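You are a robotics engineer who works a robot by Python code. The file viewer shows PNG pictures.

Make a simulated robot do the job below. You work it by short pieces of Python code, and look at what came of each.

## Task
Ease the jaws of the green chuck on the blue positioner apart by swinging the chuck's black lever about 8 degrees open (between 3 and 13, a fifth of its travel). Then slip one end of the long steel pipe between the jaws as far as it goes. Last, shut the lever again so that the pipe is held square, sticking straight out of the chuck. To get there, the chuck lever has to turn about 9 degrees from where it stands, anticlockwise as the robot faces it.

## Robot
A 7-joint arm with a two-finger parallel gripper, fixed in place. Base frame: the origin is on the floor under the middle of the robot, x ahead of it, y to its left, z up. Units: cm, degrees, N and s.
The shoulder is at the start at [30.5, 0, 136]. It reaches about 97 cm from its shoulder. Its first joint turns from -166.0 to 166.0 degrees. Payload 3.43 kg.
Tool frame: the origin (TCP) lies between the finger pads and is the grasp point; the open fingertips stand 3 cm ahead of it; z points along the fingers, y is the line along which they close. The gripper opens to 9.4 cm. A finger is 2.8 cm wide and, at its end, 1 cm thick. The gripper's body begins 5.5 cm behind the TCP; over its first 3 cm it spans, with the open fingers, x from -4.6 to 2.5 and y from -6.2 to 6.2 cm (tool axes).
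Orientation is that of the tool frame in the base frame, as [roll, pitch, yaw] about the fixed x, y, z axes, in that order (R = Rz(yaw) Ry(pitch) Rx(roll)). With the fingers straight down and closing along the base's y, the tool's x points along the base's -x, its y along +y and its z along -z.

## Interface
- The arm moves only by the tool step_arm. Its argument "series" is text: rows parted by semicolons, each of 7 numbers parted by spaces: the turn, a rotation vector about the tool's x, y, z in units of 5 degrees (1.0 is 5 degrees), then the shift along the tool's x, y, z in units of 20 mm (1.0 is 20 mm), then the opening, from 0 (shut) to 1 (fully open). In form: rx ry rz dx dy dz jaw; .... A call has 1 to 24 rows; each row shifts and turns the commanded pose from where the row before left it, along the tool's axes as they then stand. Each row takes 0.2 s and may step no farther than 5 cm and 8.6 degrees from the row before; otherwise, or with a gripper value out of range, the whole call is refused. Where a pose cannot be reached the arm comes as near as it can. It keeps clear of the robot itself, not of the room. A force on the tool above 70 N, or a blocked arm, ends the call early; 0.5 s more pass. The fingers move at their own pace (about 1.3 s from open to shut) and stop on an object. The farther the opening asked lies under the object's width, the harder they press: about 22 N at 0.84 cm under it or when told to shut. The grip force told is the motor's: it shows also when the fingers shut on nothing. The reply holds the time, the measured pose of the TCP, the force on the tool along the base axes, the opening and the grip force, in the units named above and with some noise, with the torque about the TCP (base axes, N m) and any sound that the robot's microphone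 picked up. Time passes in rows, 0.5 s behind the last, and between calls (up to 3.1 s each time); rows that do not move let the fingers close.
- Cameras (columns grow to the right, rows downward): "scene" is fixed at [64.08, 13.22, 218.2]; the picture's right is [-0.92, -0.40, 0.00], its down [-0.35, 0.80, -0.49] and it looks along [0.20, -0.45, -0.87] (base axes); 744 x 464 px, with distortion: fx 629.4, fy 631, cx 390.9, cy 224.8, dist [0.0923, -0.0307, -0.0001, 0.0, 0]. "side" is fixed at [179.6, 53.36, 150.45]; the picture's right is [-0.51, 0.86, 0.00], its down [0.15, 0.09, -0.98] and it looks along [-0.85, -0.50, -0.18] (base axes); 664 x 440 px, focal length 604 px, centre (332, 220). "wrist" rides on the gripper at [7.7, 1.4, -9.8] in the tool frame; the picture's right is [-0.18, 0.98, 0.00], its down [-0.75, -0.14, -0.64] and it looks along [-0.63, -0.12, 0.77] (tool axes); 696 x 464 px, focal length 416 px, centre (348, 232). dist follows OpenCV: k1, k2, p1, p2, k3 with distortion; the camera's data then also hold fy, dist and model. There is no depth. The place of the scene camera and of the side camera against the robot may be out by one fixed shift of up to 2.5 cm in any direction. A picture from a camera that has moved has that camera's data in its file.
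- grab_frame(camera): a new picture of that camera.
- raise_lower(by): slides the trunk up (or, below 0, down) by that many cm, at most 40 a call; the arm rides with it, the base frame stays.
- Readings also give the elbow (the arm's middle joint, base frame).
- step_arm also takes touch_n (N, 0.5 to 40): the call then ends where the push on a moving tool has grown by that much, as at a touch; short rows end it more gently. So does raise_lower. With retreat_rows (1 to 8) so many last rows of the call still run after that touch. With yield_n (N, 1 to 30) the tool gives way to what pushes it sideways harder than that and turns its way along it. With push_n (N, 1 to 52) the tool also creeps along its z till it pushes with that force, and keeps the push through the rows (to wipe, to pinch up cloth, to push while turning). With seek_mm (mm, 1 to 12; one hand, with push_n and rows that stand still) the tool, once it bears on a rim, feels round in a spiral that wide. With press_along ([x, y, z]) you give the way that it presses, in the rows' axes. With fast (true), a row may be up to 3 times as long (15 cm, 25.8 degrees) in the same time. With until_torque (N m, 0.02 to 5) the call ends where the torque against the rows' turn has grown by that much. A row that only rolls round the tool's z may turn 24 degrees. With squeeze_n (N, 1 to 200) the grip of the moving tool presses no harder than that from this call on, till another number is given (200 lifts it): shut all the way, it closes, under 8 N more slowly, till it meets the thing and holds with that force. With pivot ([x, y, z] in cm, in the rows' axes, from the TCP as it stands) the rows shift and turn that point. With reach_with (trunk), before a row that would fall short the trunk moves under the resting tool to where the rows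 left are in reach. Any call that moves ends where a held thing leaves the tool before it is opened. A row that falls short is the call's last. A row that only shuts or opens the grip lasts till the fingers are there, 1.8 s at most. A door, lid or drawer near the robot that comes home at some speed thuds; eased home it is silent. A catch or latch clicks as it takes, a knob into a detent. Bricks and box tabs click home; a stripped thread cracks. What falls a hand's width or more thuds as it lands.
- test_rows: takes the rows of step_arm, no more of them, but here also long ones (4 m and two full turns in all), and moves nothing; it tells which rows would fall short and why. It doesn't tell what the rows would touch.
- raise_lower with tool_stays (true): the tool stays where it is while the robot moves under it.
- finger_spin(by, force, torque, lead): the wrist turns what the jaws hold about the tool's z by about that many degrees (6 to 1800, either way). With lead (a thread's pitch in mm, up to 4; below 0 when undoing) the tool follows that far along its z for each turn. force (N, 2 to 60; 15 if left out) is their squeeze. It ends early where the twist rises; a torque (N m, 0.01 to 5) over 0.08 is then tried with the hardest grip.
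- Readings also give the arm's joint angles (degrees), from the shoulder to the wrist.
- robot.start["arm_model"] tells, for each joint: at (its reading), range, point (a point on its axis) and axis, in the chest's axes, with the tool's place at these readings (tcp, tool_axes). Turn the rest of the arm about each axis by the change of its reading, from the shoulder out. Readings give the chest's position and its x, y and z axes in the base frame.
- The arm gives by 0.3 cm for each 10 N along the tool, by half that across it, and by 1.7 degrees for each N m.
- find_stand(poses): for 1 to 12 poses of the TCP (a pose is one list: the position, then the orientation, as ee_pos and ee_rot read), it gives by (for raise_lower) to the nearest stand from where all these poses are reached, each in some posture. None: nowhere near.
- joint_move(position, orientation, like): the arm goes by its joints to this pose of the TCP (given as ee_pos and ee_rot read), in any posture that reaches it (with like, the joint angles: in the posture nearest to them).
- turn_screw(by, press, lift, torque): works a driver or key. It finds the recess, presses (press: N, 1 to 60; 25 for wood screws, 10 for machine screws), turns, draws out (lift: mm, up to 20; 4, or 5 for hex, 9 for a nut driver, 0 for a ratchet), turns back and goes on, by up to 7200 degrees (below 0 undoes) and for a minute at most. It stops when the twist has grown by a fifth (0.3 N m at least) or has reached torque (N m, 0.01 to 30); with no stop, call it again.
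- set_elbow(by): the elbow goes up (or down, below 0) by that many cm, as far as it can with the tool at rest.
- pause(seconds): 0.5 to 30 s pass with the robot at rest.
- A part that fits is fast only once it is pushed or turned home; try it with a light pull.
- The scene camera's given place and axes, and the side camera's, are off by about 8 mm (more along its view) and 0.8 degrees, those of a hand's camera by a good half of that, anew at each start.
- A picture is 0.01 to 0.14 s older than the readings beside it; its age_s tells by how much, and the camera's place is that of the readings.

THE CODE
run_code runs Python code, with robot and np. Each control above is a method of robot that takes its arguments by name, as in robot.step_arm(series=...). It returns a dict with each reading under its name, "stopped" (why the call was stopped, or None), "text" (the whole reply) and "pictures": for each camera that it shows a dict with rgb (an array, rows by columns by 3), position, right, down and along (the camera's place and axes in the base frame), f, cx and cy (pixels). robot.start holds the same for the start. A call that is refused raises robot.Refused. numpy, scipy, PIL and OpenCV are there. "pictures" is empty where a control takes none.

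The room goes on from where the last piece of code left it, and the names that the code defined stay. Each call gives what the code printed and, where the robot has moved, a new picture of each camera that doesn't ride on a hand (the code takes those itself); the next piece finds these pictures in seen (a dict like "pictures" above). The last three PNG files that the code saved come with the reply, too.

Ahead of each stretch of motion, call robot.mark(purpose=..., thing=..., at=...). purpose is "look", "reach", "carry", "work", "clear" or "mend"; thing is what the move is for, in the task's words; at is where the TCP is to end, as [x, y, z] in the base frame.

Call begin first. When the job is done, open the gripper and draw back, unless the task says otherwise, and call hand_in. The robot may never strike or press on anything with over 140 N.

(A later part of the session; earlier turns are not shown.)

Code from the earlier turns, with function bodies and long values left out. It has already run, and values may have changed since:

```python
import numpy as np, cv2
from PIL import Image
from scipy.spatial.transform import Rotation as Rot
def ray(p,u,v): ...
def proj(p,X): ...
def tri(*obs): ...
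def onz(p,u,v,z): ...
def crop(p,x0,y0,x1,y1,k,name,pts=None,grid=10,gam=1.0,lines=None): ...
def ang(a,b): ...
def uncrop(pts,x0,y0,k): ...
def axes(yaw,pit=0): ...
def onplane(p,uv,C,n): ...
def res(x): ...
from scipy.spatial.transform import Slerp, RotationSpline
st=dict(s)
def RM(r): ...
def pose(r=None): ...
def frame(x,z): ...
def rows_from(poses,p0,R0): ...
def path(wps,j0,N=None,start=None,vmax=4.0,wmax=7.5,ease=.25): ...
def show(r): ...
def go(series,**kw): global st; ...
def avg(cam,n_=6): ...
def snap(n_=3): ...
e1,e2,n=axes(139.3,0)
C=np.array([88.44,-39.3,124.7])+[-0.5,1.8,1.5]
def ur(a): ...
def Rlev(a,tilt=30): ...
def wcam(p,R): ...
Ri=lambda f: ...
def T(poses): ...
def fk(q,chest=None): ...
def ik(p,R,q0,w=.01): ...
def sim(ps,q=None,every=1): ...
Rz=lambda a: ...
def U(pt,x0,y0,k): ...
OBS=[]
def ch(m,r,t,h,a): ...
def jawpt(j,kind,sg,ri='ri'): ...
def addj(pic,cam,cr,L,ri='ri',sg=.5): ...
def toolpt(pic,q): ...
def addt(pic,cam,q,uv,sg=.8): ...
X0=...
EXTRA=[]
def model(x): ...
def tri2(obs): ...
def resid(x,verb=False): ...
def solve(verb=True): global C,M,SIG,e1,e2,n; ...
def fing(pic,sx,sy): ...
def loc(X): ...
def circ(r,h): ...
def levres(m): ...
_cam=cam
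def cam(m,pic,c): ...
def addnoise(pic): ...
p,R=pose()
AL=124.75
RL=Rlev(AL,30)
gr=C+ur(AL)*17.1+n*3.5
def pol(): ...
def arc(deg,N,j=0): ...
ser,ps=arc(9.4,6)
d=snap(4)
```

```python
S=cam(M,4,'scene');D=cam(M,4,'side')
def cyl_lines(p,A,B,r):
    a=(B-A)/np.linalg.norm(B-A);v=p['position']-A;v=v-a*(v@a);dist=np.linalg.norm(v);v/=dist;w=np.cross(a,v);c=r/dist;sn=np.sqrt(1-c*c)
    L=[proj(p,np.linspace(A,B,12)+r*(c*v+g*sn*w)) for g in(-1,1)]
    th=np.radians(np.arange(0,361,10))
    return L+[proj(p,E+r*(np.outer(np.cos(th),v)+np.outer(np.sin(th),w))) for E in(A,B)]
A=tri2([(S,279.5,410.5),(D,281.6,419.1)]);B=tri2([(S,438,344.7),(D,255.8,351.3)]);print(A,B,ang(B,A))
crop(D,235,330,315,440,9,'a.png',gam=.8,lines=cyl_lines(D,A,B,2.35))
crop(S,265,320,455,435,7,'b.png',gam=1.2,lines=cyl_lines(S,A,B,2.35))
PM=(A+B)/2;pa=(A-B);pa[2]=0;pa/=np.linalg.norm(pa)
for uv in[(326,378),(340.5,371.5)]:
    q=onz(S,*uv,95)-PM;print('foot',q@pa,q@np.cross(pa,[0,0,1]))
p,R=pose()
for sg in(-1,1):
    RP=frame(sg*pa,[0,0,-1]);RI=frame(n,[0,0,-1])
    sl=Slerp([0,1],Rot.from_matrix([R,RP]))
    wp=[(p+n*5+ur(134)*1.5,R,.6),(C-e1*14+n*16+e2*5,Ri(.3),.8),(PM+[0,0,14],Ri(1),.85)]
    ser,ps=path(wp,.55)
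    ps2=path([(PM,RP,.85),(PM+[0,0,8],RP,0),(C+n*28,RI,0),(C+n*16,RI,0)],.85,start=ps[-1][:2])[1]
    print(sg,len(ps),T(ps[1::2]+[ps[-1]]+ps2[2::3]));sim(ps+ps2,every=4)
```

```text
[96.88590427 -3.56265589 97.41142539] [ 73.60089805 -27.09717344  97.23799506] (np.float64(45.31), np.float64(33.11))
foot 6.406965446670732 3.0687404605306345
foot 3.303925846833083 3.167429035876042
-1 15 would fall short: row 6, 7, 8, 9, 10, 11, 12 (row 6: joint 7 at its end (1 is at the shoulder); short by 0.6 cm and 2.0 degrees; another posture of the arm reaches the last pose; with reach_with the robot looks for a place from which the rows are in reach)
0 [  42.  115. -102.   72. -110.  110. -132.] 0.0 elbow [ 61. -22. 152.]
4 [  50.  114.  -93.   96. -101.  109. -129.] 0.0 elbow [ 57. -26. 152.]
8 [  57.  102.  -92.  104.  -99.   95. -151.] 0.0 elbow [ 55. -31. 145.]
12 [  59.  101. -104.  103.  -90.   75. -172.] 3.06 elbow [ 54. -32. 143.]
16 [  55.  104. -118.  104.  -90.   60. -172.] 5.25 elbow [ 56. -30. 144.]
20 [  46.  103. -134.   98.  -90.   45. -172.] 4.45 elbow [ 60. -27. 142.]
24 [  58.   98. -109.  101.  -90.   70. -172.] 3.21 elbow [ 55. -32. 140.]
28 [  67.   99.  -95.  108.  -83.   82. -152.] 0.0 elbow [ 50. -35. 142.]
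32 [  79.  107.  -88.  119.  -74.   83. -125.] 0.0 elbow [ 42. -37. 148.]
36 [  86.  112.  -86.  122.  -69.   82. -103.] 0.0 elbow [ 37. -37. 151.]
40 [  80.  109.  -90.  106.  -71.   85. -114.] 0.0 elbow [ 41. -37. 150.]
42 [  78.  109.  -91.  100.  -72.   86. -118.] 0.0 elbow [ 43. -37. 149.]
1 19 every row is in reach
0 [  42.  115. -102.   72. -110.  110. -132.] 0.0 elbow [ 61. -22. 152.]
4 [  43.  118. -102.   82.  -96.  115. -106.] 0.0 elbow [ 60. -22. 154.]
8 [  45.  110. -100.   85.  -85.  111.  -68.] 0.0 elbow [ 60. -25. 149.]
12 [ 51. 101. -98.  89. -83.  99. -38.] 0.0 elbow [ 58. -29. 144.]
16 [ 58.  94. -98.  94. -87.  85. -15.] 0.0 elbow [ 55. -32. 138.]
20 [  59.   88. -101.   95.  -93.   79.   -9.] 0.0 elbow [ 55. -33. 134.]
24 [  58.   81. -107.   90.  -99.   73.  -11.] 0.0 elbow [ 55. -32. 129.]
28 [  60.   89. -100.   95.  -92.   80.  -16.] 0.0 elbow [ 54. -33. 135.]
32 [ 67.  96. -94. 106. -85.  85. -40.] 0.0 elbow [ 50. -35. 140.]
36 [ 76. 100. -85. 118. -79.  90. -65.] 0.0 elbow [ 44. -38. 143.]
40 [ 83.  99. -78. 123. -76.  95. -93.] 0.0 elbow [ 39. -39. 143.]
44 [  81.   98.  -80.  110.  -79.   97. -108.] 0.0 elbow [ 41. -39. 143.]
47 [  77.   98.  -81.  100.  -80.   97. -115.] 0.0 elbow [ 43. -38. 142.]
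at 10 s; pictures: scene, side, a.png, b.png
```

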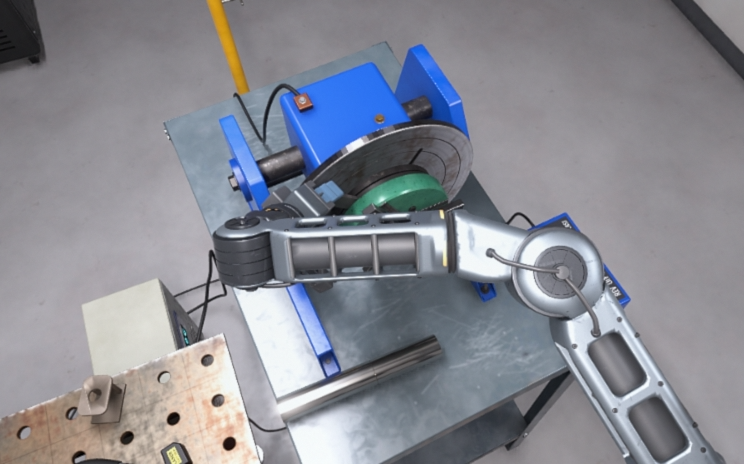

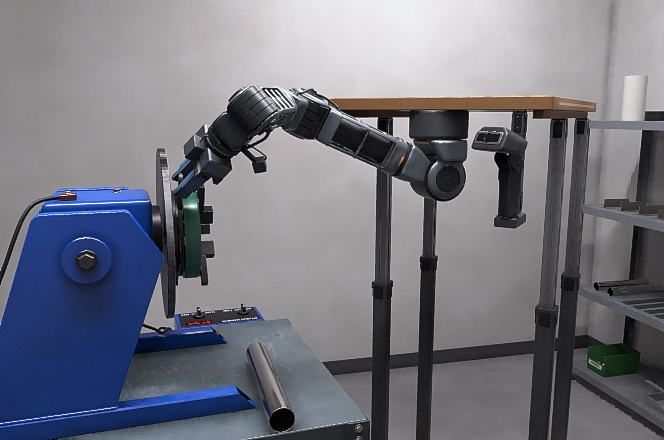

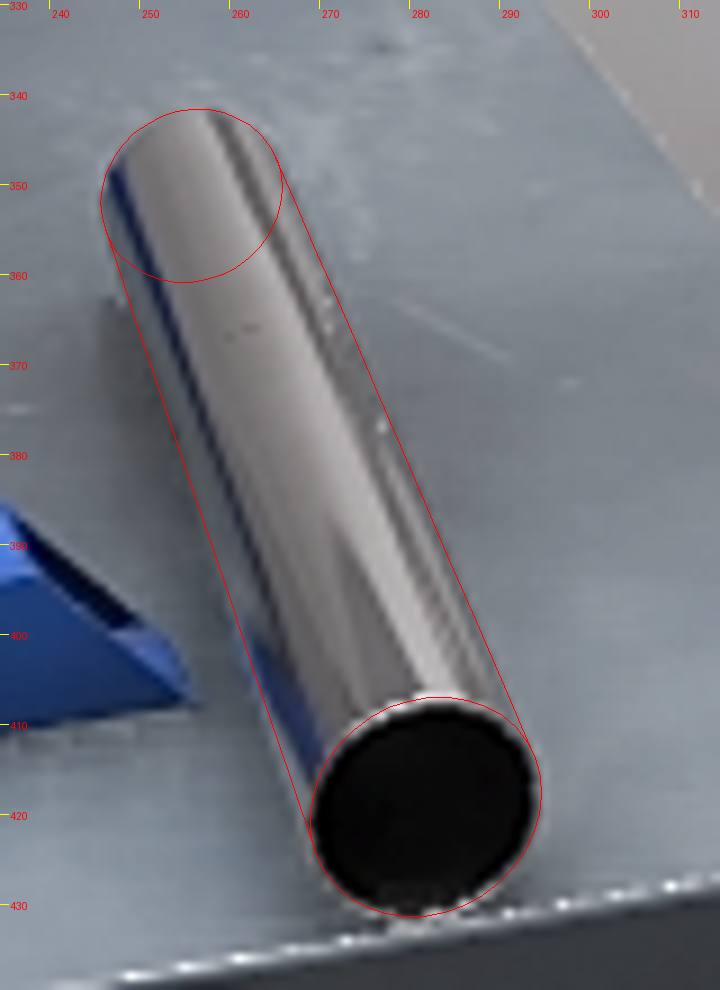

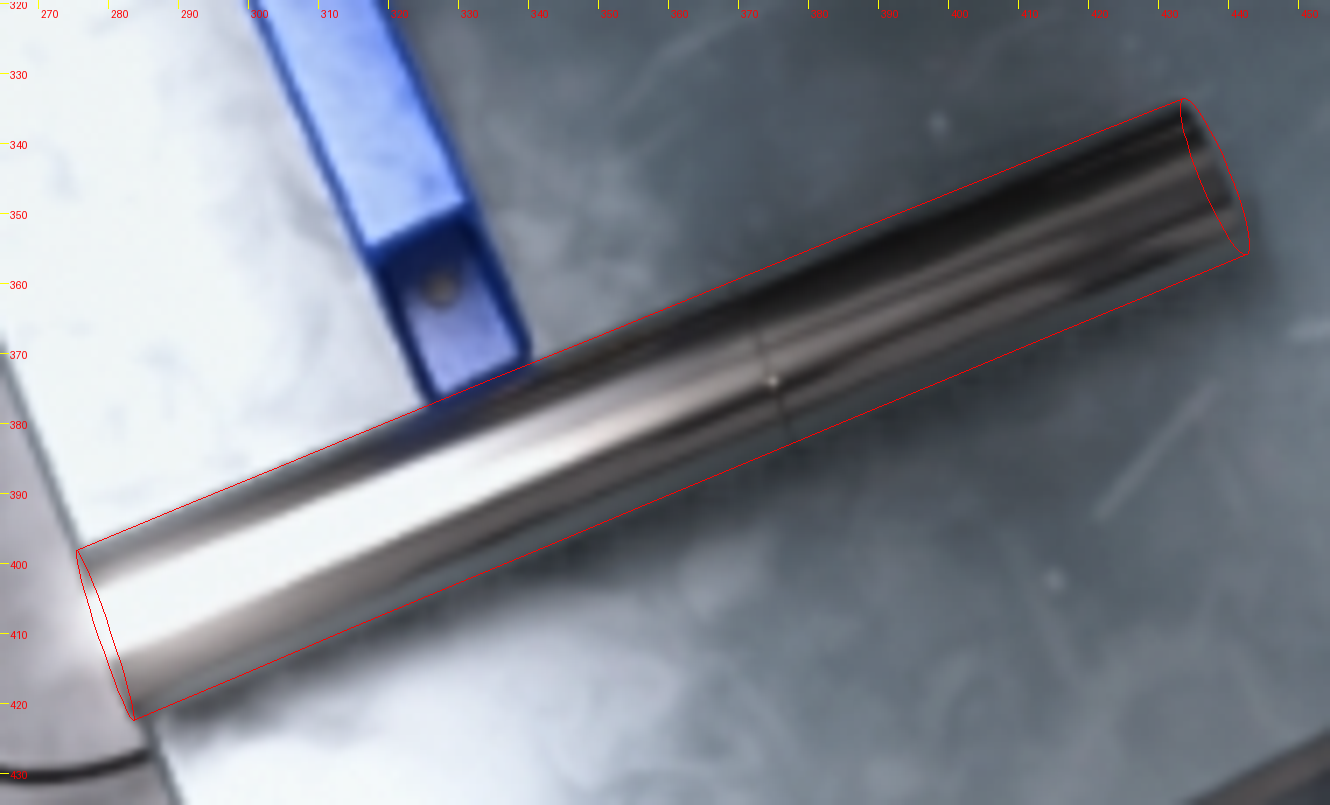

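```python
def gpts(j):
    h=j*4.7;q=[(x,g*(h+y),z) for x in(-1.4,1.4) for g in(-1,1) for y,z in((0,3),(1,3),(0,0),(2,.8),(2,-3),(2,-5.5))]
    q+=[(x,y,z) for x in(-4.6,2.5) for y in(-6.2,-3,0,3,6.2) for z in(-5.5,-8.5,-11)]
    q+=[(7.7+x,1.4+y,-9.8+z) for x in(-1.5,3) for y in(-2,2) for z in(-3,1.5)]
    q+=[(6*np.cos(a),6*np.sin(a),z) for a in np.arange(0,6.28,.6) for z in(-16,-20.5,-25)]
    return np.array(q)
def dcyl(L,r,n0,n1): return np.hypot(np.maximum(np.hypot(L[:,0],L[:,1])-r,0),np.maximum(np.maximum(L[:,2]-n1,n0-L[:,2]),0))
def clear(ps,extra=None):
    out=[]
    for p,R,j in ps:
        q=gpts(j) if extra is None else extra
        L=(p+q@R.T-C)@np.stack([e1,e2,n],1)
        out.append(min(dcyl(L,*c).min() for c in((17.7,-2,0),(18.5,1.5,2.4),(12,0,7.2),(6,0,9.1))).round(1))
    return [float(v) for v in out]
p,R=pose();RP=frame(pa,[0,0,-1]);PM=PM+pa*.1
back=p+n*5.5+ur(134)*1.5
ser1,ps1=path([(back,R,.6)],.6,vmax=2.8)
sl=Slerp([0,1],Rot.from_matrix([R,RP]))
wp=[(C-e1*14.5+n*16+e2*5,Ri(.3),.8),(PM+[0,0,10],RP,.85)]
ser,ps=path(wp,.6,start=(back,R));print(clear(ps1+ps),len(ps));t=T(ps1[-1:]+ps);print(t)
if t.startswith('every') and min(clear(ps))>2.5:
    robot.mark(purpose='clear',thing="chuck's black lever",at=back.round(1).tolist())
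    go('0 0 0 0 0 0 .6; '+ser1);d=snap(3);Image.fromarray(d['wrist']['rgb']).save('a.png')
    robot.mark(purpose='reach',thing="long steel pipe",at=(PM+[0,0,1.2]).round(1).tolist())
    ser,ps=path(wp,.6);go(ser);d=snap(4);print(ps[-1][0])
```

```text
[0.9, 3.6, 3.8, 3.9, 3.8, 4.9, 5.9, 6.2, 6.2, 6.2, 6.3, 5.6, 4.5, 3.7, 3.5, 3.3, 3.6, 4.0, 4.4, 4.6] 18
every row is in reach
{'stopped': None, 'time': 11.4, 'ee_pos': [91.06, -22.16, 140.4], 'ee_rot': [-131.9, 21.3, 160.7], 'wrist_force': [0.9, 1.3, -0.6], 'wrist_torque': [0.0, 0.02, 0.01], 'grip_width': 5.66, 'grip_force': 0.1, 'joint angles': [44.0, 116.4, -98.5, 79.5, -107.9, 114.0, -127.4], 'elbow': [59.41, -22.22, 153.35], 'chest position': [30.7, -0.02, 135.93]}
{"joints allow a turn about the tool's z of": [300.0, -40.0]}
pic 5
{'stopped': None, 'time': 15.6, 'ee_pos': [85.17, -15.0, 107.33], 'ee_rot': [-179.8, 0.0, 45.3], 'wrist_force': [-0.5, 0.0, 0.0], 'wrist_torque': [-0.01, -0.03, 0.0], 'grip_width': 8.05, 'grip_force': 0.0, 'joint angles': [58.9, 90.7, -102.4, 95.2, -90.3, 77.5, -9.1], 'elbow': [54.42, -32.61, 135.69], 'chest position': [30.68, -0.1, 136.01]}
{"joints allow a turn about the tool's z of": [180.0, -160.0]}
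pic 6
[ 85.31373401 -15.25882816 107.32471022]
at 16 s; pictures: scene, side, a.png, w.png
```

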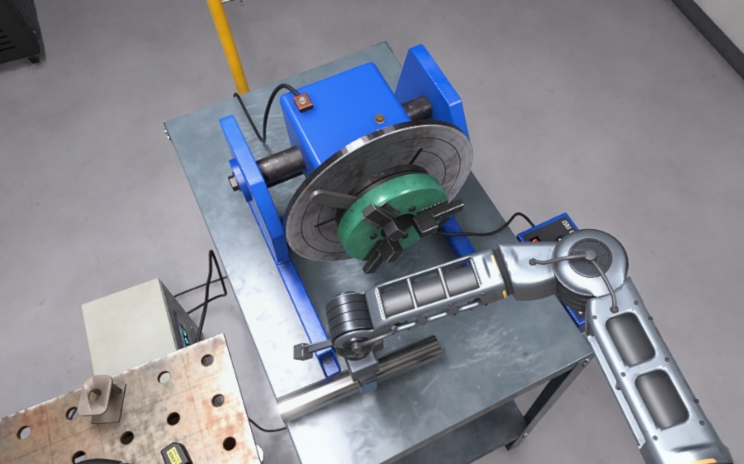

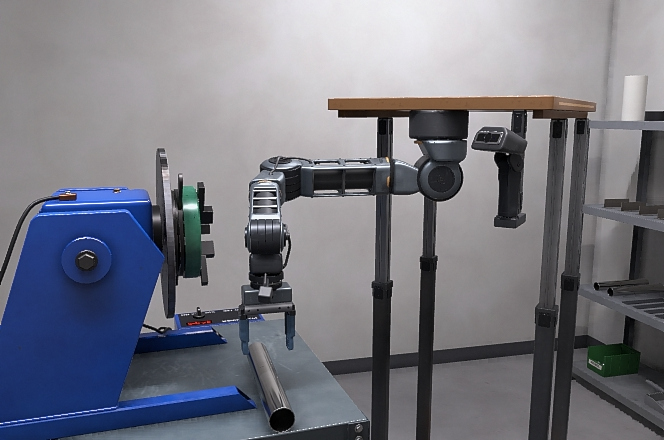

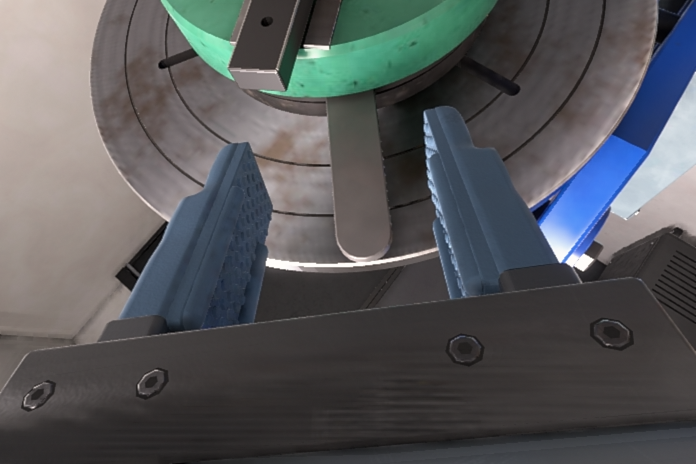

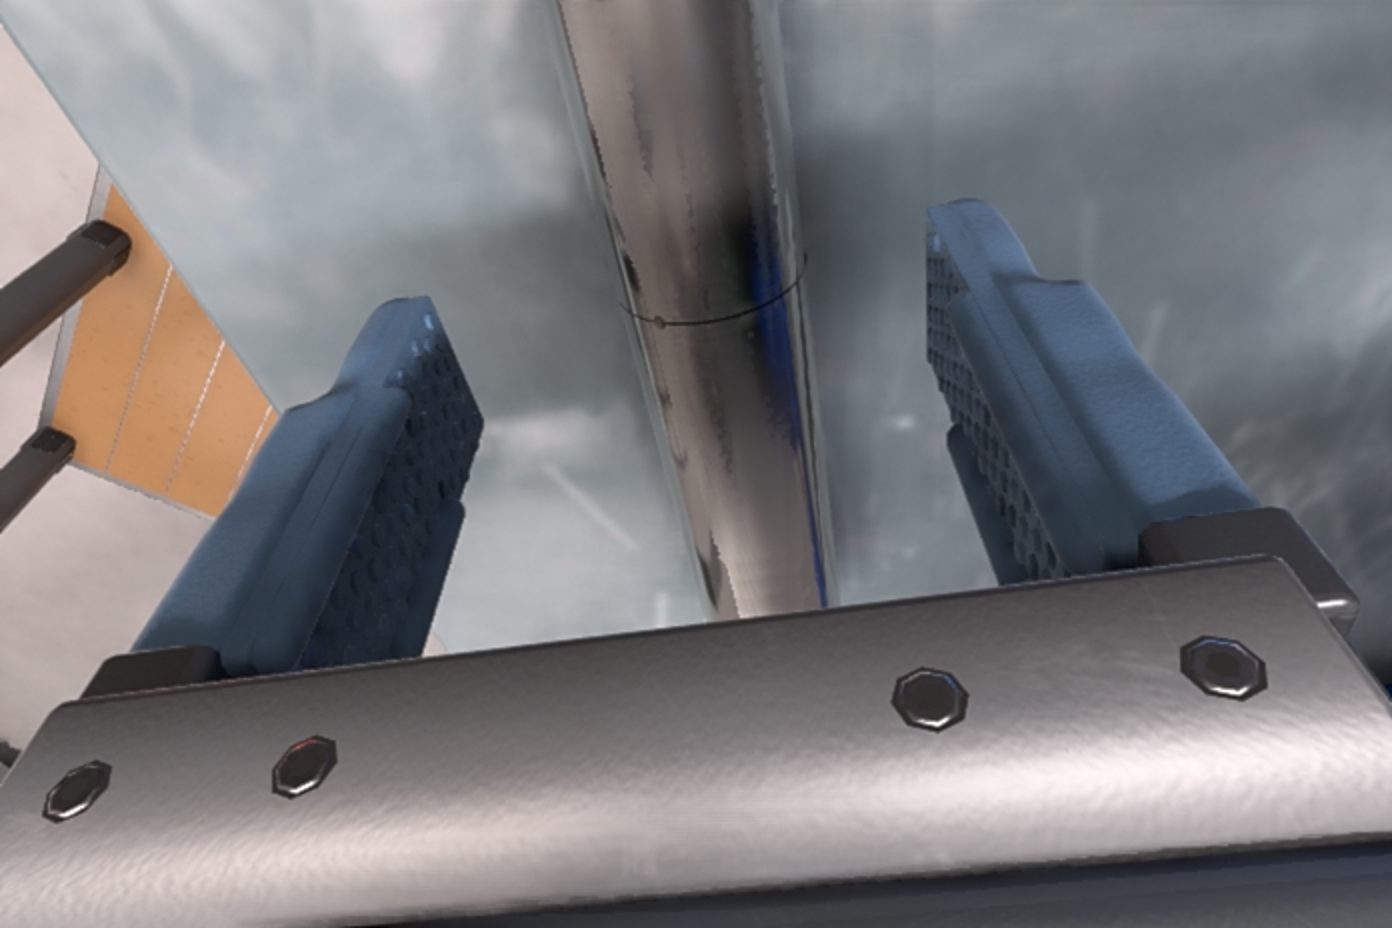

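```python
W=cam(M,6,'wrist');S=cam(M,6,'scene');D=cam(M,6,'side')
crop(W,250,0,450,320,4,'a.png',gam=1,lines=cyl_lines(W,PM+pa*6,B,2.4)[:2])
W5=cam(M,5,'wrist')
Lp=[loc(onplane(W5,q,C+n*M['nl'],n))[:2] for q in[(327,100),(335,230),(374,95),(390.5,228)]]
print('lever',[np.degrees(np.arctan2(*(b+a)[::-1])).round(1) for a,b in((Lp[0],Lp[2]),(Lp[1],Lp[3]))])
M['ri2']=2.72
jp=[jawpt(j,k,g,'ri2')(M) for j in range(3) for k in('bi','bo','so') for g in(-1,1)]
crop(S,310,160,470,280,8,'b.png',gam=.7,pts=proj(S,jp))
crop(D,180,175,310,365,6,'c.png',gam=.7,pts=np.r_[proj(D,jp),proj(D,[toolpt(6,(0,y,3))(M) for y in(-4.52,4.52)])])
```

```text
lever [np.float64(134.3), np.float64(133.8)]
at 16 s; pictures: a.png, b.png, c.png
```

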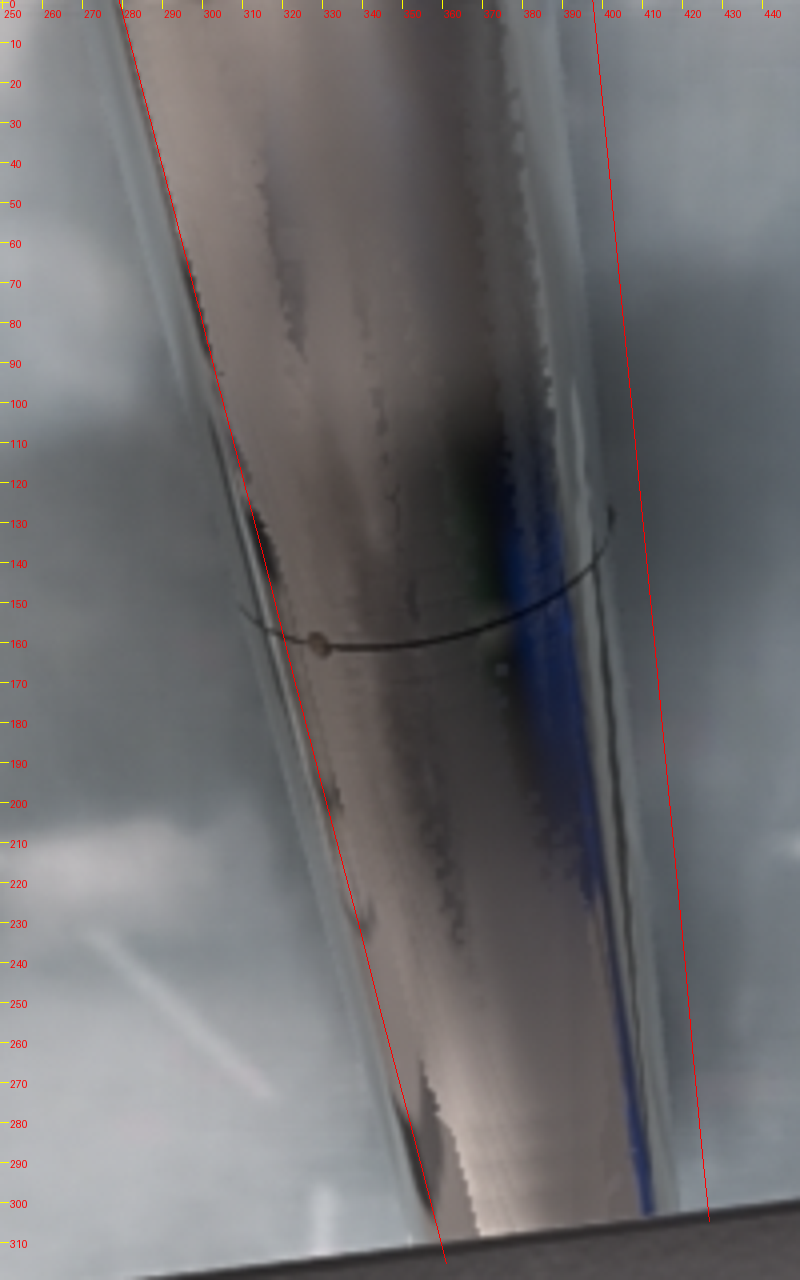

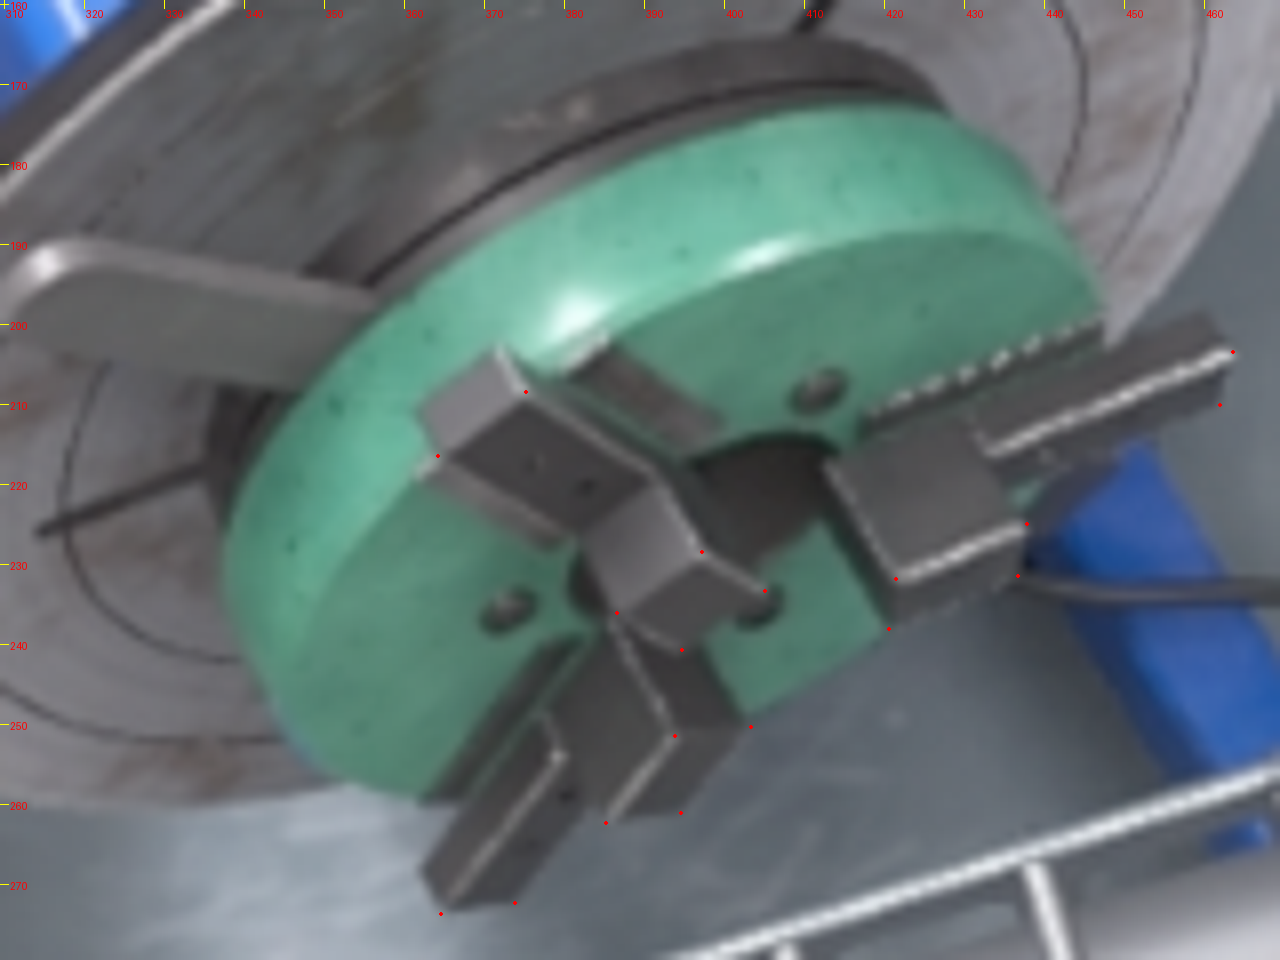

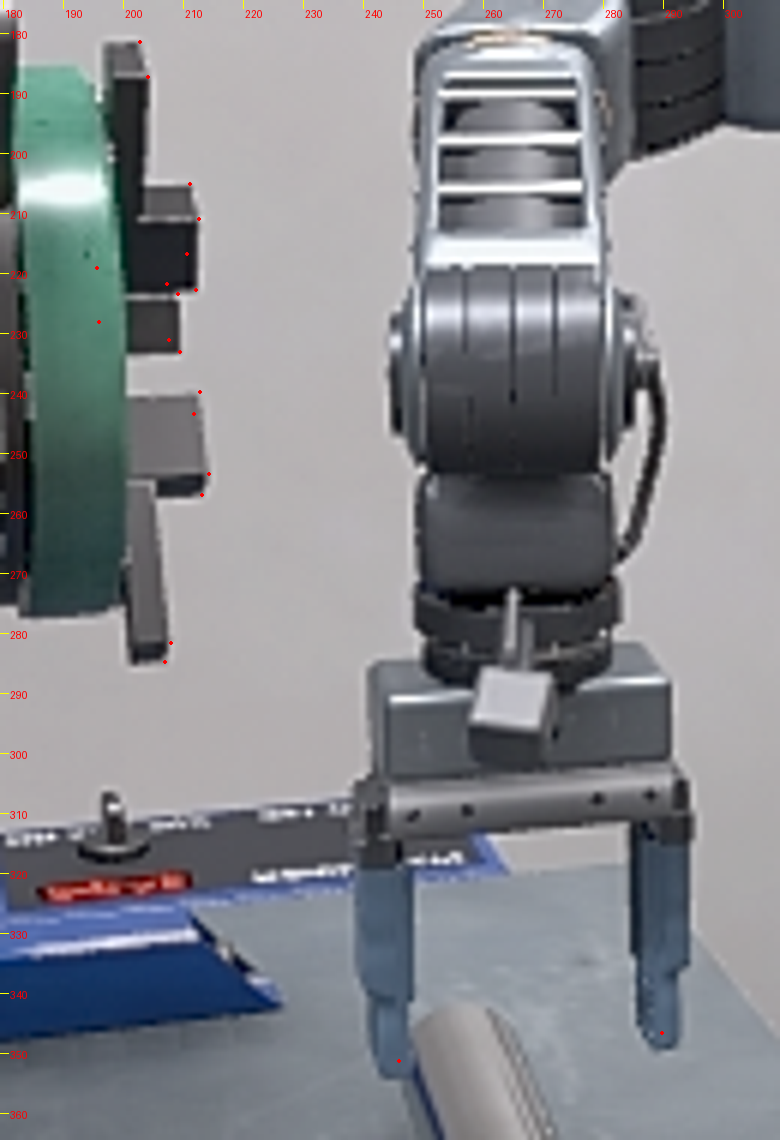

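```python
G=PM-RP[:,1]*.38;G[2]=98.6
ser,ps=path([(G,RP,.78)],.85,vmax=2.8)
robot.mark(purpose='reach',thing="long steel pipe",at=G.round(1).tolist())
go(ser+'; 0 0 0 0 0 0 0');d=snap(3);print(G)
crop(d['side'],215,320,335,440,7,'a.png',gam=.8)
```

```text
{'stopped': None, 'time': 18.1, 'ee_pos': [85.02, -15.29, 98.46], 'ee_rot': [179.8, -0.1, 45.3], 'wrist_force': [0.6, -0.6, 1.7], 'wrist_torque': [-0.05, -0.01, 0.0], 'grip_width': 5.0, 'grip_force': 22.1, 'joint angles': [57.5, 84.2, -108.4, 91.3, -96.8, 71.6, -9.5], 'elbow': [55.21, -31.81, 130.76], 'chest position': [30.67, -0.09, 136.01]}
{"joints allow a turn about the tool's z of": [200.0, -160.0]}
pic 7
[ 85.0436053  -14.99156334  98.6       ]
at 18 s; pictures: scene, side, w.png, a.png
```

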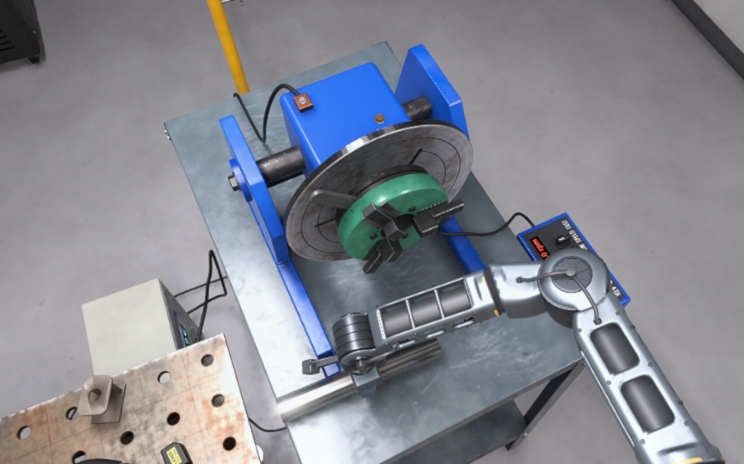

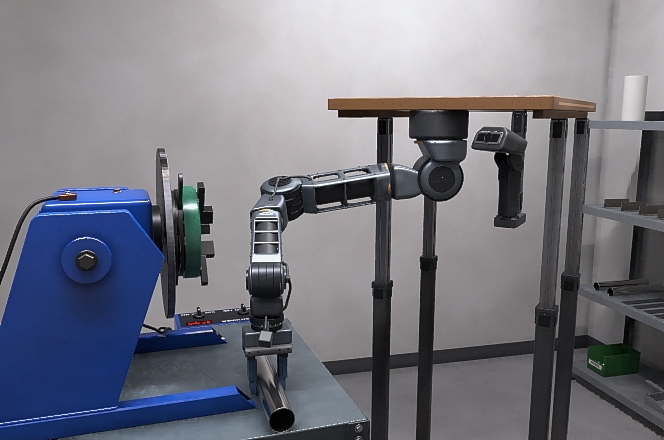

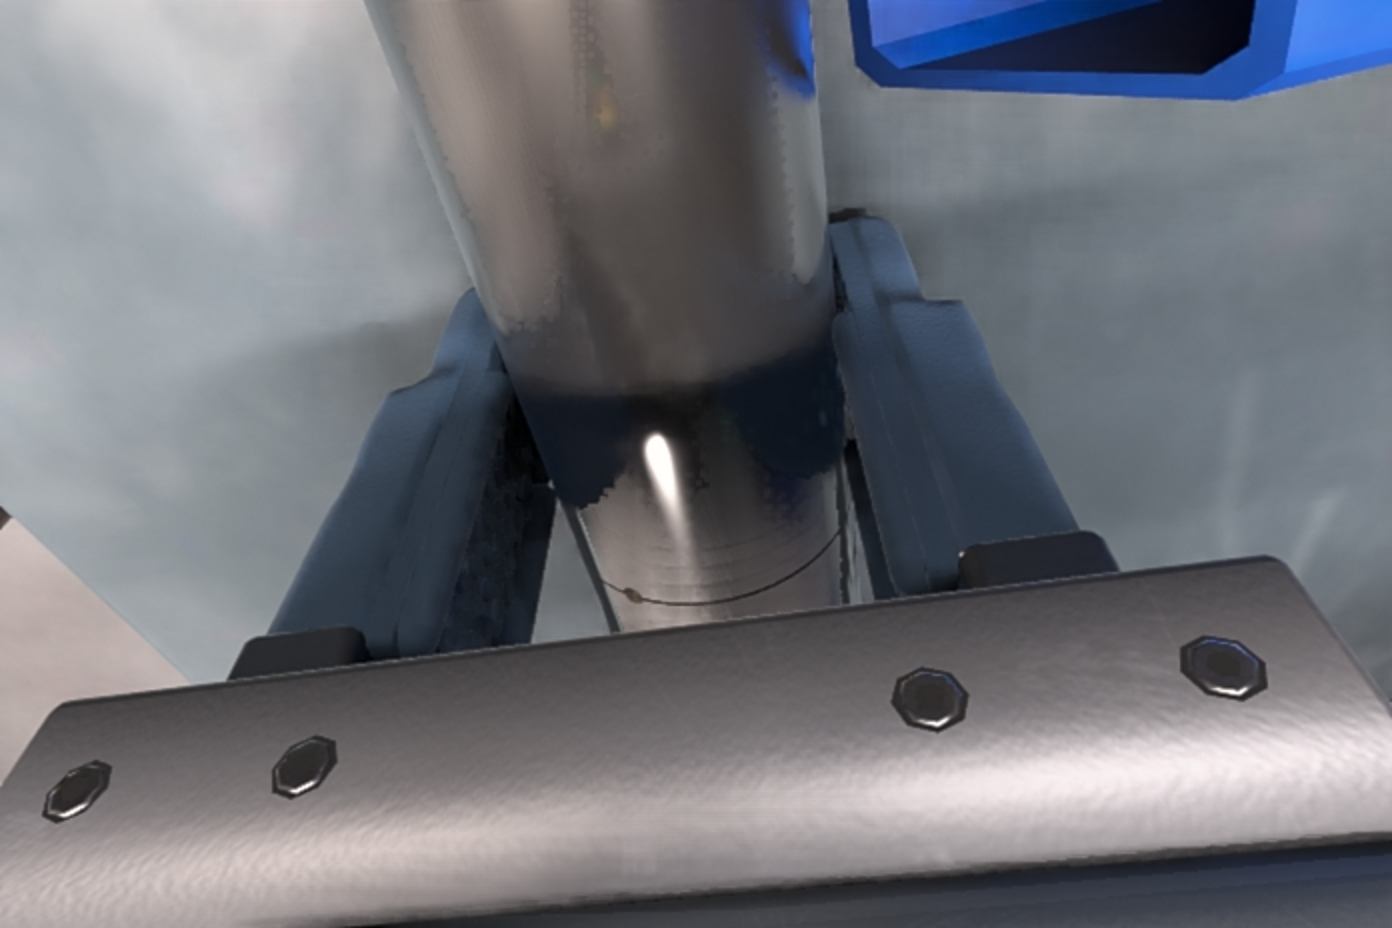

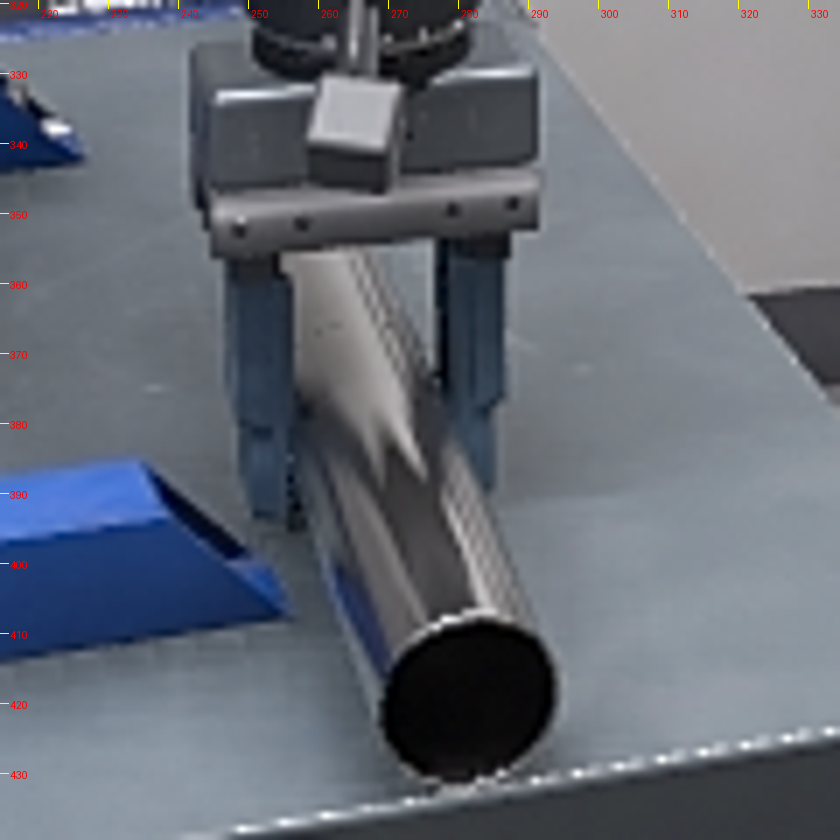

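```python
p,R=pose();RI=frame(n,-e2);PZ=1.2;HL=16.45
pipe_pts=np.array([(x,2.4*np.cos(a),PZ+2.4*np.sin(a)) for x in np.linspace(-HL,HL,9) for a in np.arange(0,6.28,.78)])
tgt=C+n*(9.06+2+HL)+e2*PZ
sl=Slerp([0,1],Rot.from_matrix([R,RI]))
wp=[(p+[0,0,6]+n*.8,R,0),(C+n*26.5-e1*6-e2*9,Ri(.55),0),(tgt,RI,0)]
ser,ps=path(wp,0,vmax=3.5,wmax=6.5);print(len(ps),clear(ps),clear(ps,pipe_pts))
t=T(ps+[(tgt-n*11.5,RI,0)]);print(t)
if t.startswith('every') and min(clear(ps,pipe_pts))>1.5:
    robot.mark(purpose='carry',thing="long steel pipe",at=tgt.round(1).tolist())
    go(ser);d=snap(6);print(tgt,loc(pose()[0]))
```

```text
19 [5.1, 5.3, 5.7, 5.8, 5.8, 6.5, 6.6, 7.1, 8.0, 9.0, 9.9, 10.7, 11.4, 12.1, 12.7, 13.2, 13.7, 13.8, 13.8] [17.0, 16.4, 15.1, 13.4, 11.3, 9.6, 8.3, 7.4, 6.5, 5.9, 5.2, 3.8, 2.8, 2.4, 2.1, 2.0, 2.0, 1.9, 2.0]
every row is in reach
{'stopped': None, 'time': 22.4, 'ee_pos': [68.39, -19.37, 128.31], 'ee_rot': [-179.9, 0.3, 138.9], 'wrist_force': [-0.2, -0.4, -4.6], 'wrist_torque': [0.01, -0.02, -0.04], 'grip_width': 4.85, 'grip_force': 21.7, 'joint angles': [84.5, 103.6, -78.3, 121.1, -72.7, 92.7, -100.4], 'elbow': [38.03, -38.35, 146.25], 'chest position': [30.67, -0.09, 135.96]}
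{"joints allow a turn about the tool's z of": [50.0, -70.0]}
pic 8
[ 68.56801835 -19.45441797 128.19844111] [ 0.05311286  1.3121296  27.69938925]
at 22 s; pictures: scene, side, w.png
```

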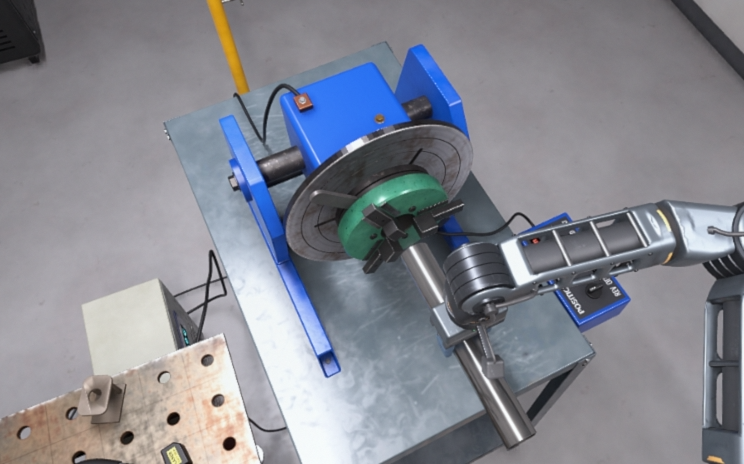

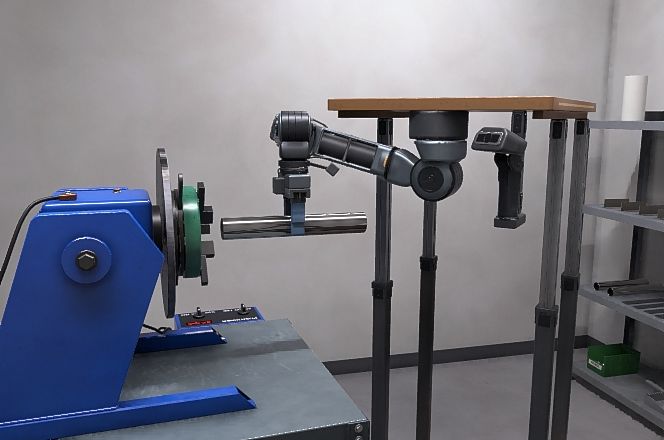

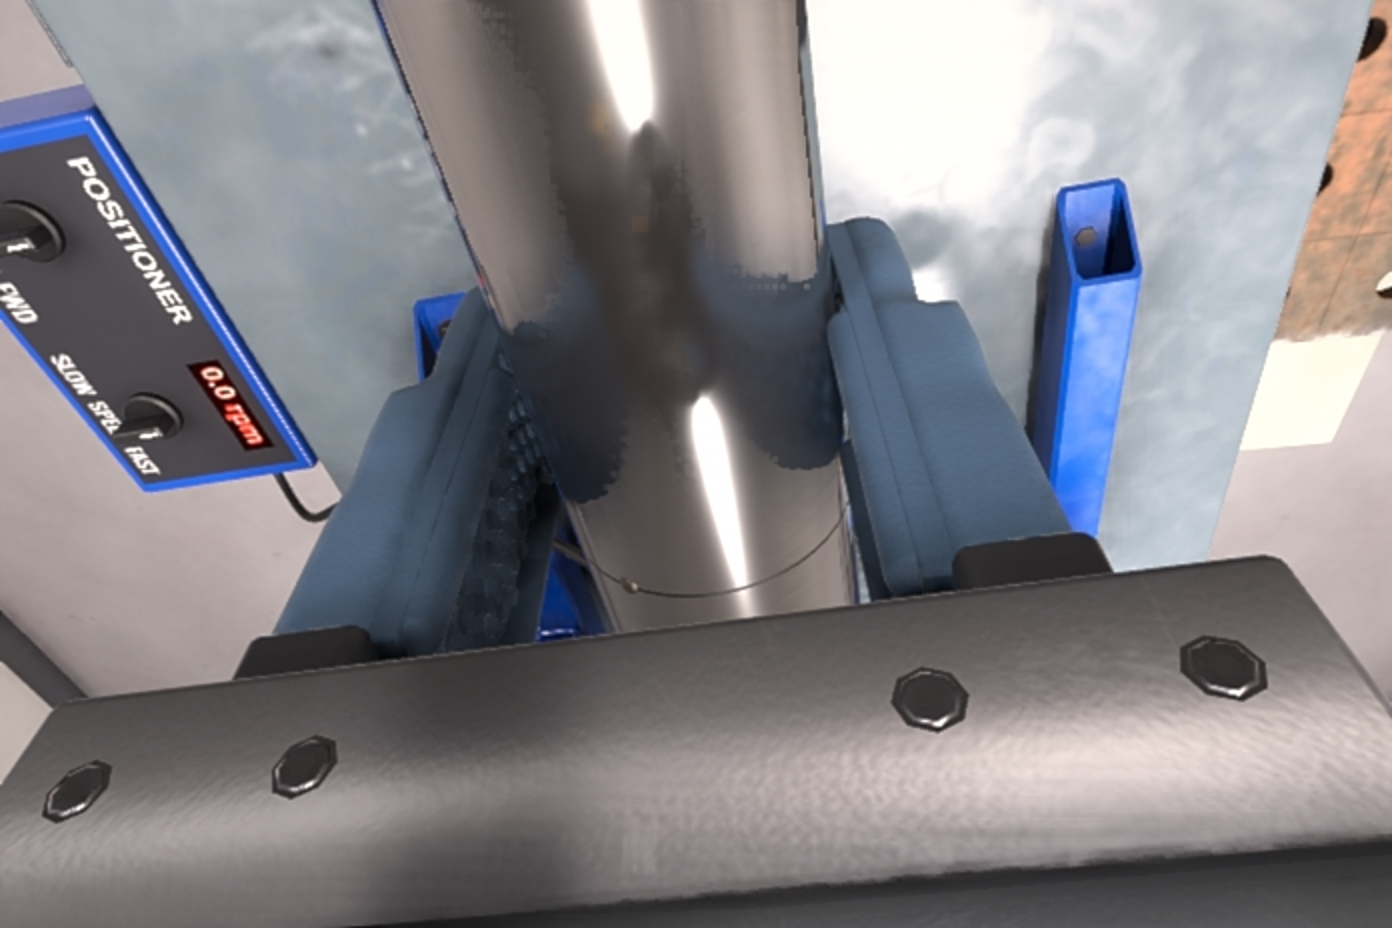

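```python
from scipy.ndimage import map_coordinates, gaussian_filter1d
S=cam(M,8,'scene');D=cam(M,8,'side')
a_,b_=C+n*11.2,C+n*44.1
crop(D,190,190,380,270,7,'a.png',gam=.8,lines=cyl_lines(D,a_,b_,2.38)[:2])
crop(S,370,205,550,460,5,'b.png',gam=.8,lines=cyl_lines(S,a_,b_,2.38)[:2])
def rect(p,ns,offs):
    v=p['position']-C;v=v-n*(v@n);v/=np.linalg.norm(v);w=np.cross(n,v)
    X=C+ns[:,None,None]*n+offs[None,:,None]*w;uv=proj(p,X.reshape(-1,3))
    im=np.stack([map_coordinates(p['rgb'][...,c].astype(float),[uv[:,1],uv[:,0]],order=3,mode='nearest') for c in range(3)],-1).reshape(len(ns),len(offs),3)
    return im,w
offs=np.arange(-4,4.001,.02)
def edges(p,spans,lo_=1.9,hi_=3.0):
    for a,b in spans:
        im,w=rect(p,np.arange(a,b,.1),offs);pr=im.mean(0);g=np.linalg.norm(gaussian_filter1d(pr,2,axis=0,order=1),axis=1)
        r=[]
        for sg in(-1,1):
            m=(offs*sg>lo_)&(offs*sg<hi_);r.append(offs[m][g[m].argmax()])
        print((a,b),np.round(r,2),'mid',np.mean(r).round(2),'dia',(r[1]-r[0]).round(2))
    print('w in e1,e2',(w@e1).round(2),(w@e2).round(2))
edges(D,[(12,15),(15,19),(19,23),(31,35),(35,39),(39,43)])
edges(S,[(12.5,14.5),(14.5,17),(17,19),(37,39),(39,41),(41,43)])
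ims=[np.clip(rect(p,np.arange(4,46,.03),np.arange(-4,4,.03))[0],0,255).astype(np.uint8).transpose(1,0,2).copy() for p in(D,S)]
for im in ims:
    for o in(-2.4,2.4): im[int(round((o+4)/.03)),::12]=(255,0,0)
Image.fromarray(np.vstack(ims)).save('c.png')
```

```text
(12, 15) [-2.46  2.2 ] mid -0.13 dia 4.66
(15, 19) [-2.48  2.26] mid -0.11 dia 4.74
(19, 23) [-2.44  2.3 ] mid -0.07 dia 4.74
(31, 35) [-2.16  2.42] mid 0.13 dia 4.58
(35, 39) [-2.14  2.46] mid 0.16 dia 4.6
(39, 43) [-2.08  2.5 ] mid 0.21 dia 4.58
w in e1,e2 -0.19 -0.98
(12.5, 14.5) [-2.6   2.26] mid -0.17 dia 4.86
(14.5, 17) [-2.58  2.24] mid -0.17 dia 4.82
(17, 19) [-2.6  2. ] mid -0.3 dia 4.6
(37, 39) [-2.28  2.22] mid -0.03 dia 4.5
(39, 41) [-2.54  2.  ] mid -0.27 dia 4.54
(41, 43) [-2.6   2.28] mid -0.16 dia 4.88
w in e1,e2 -0.97 -0.24
at 22 s; pictures: a.png, b.png, c.png
```

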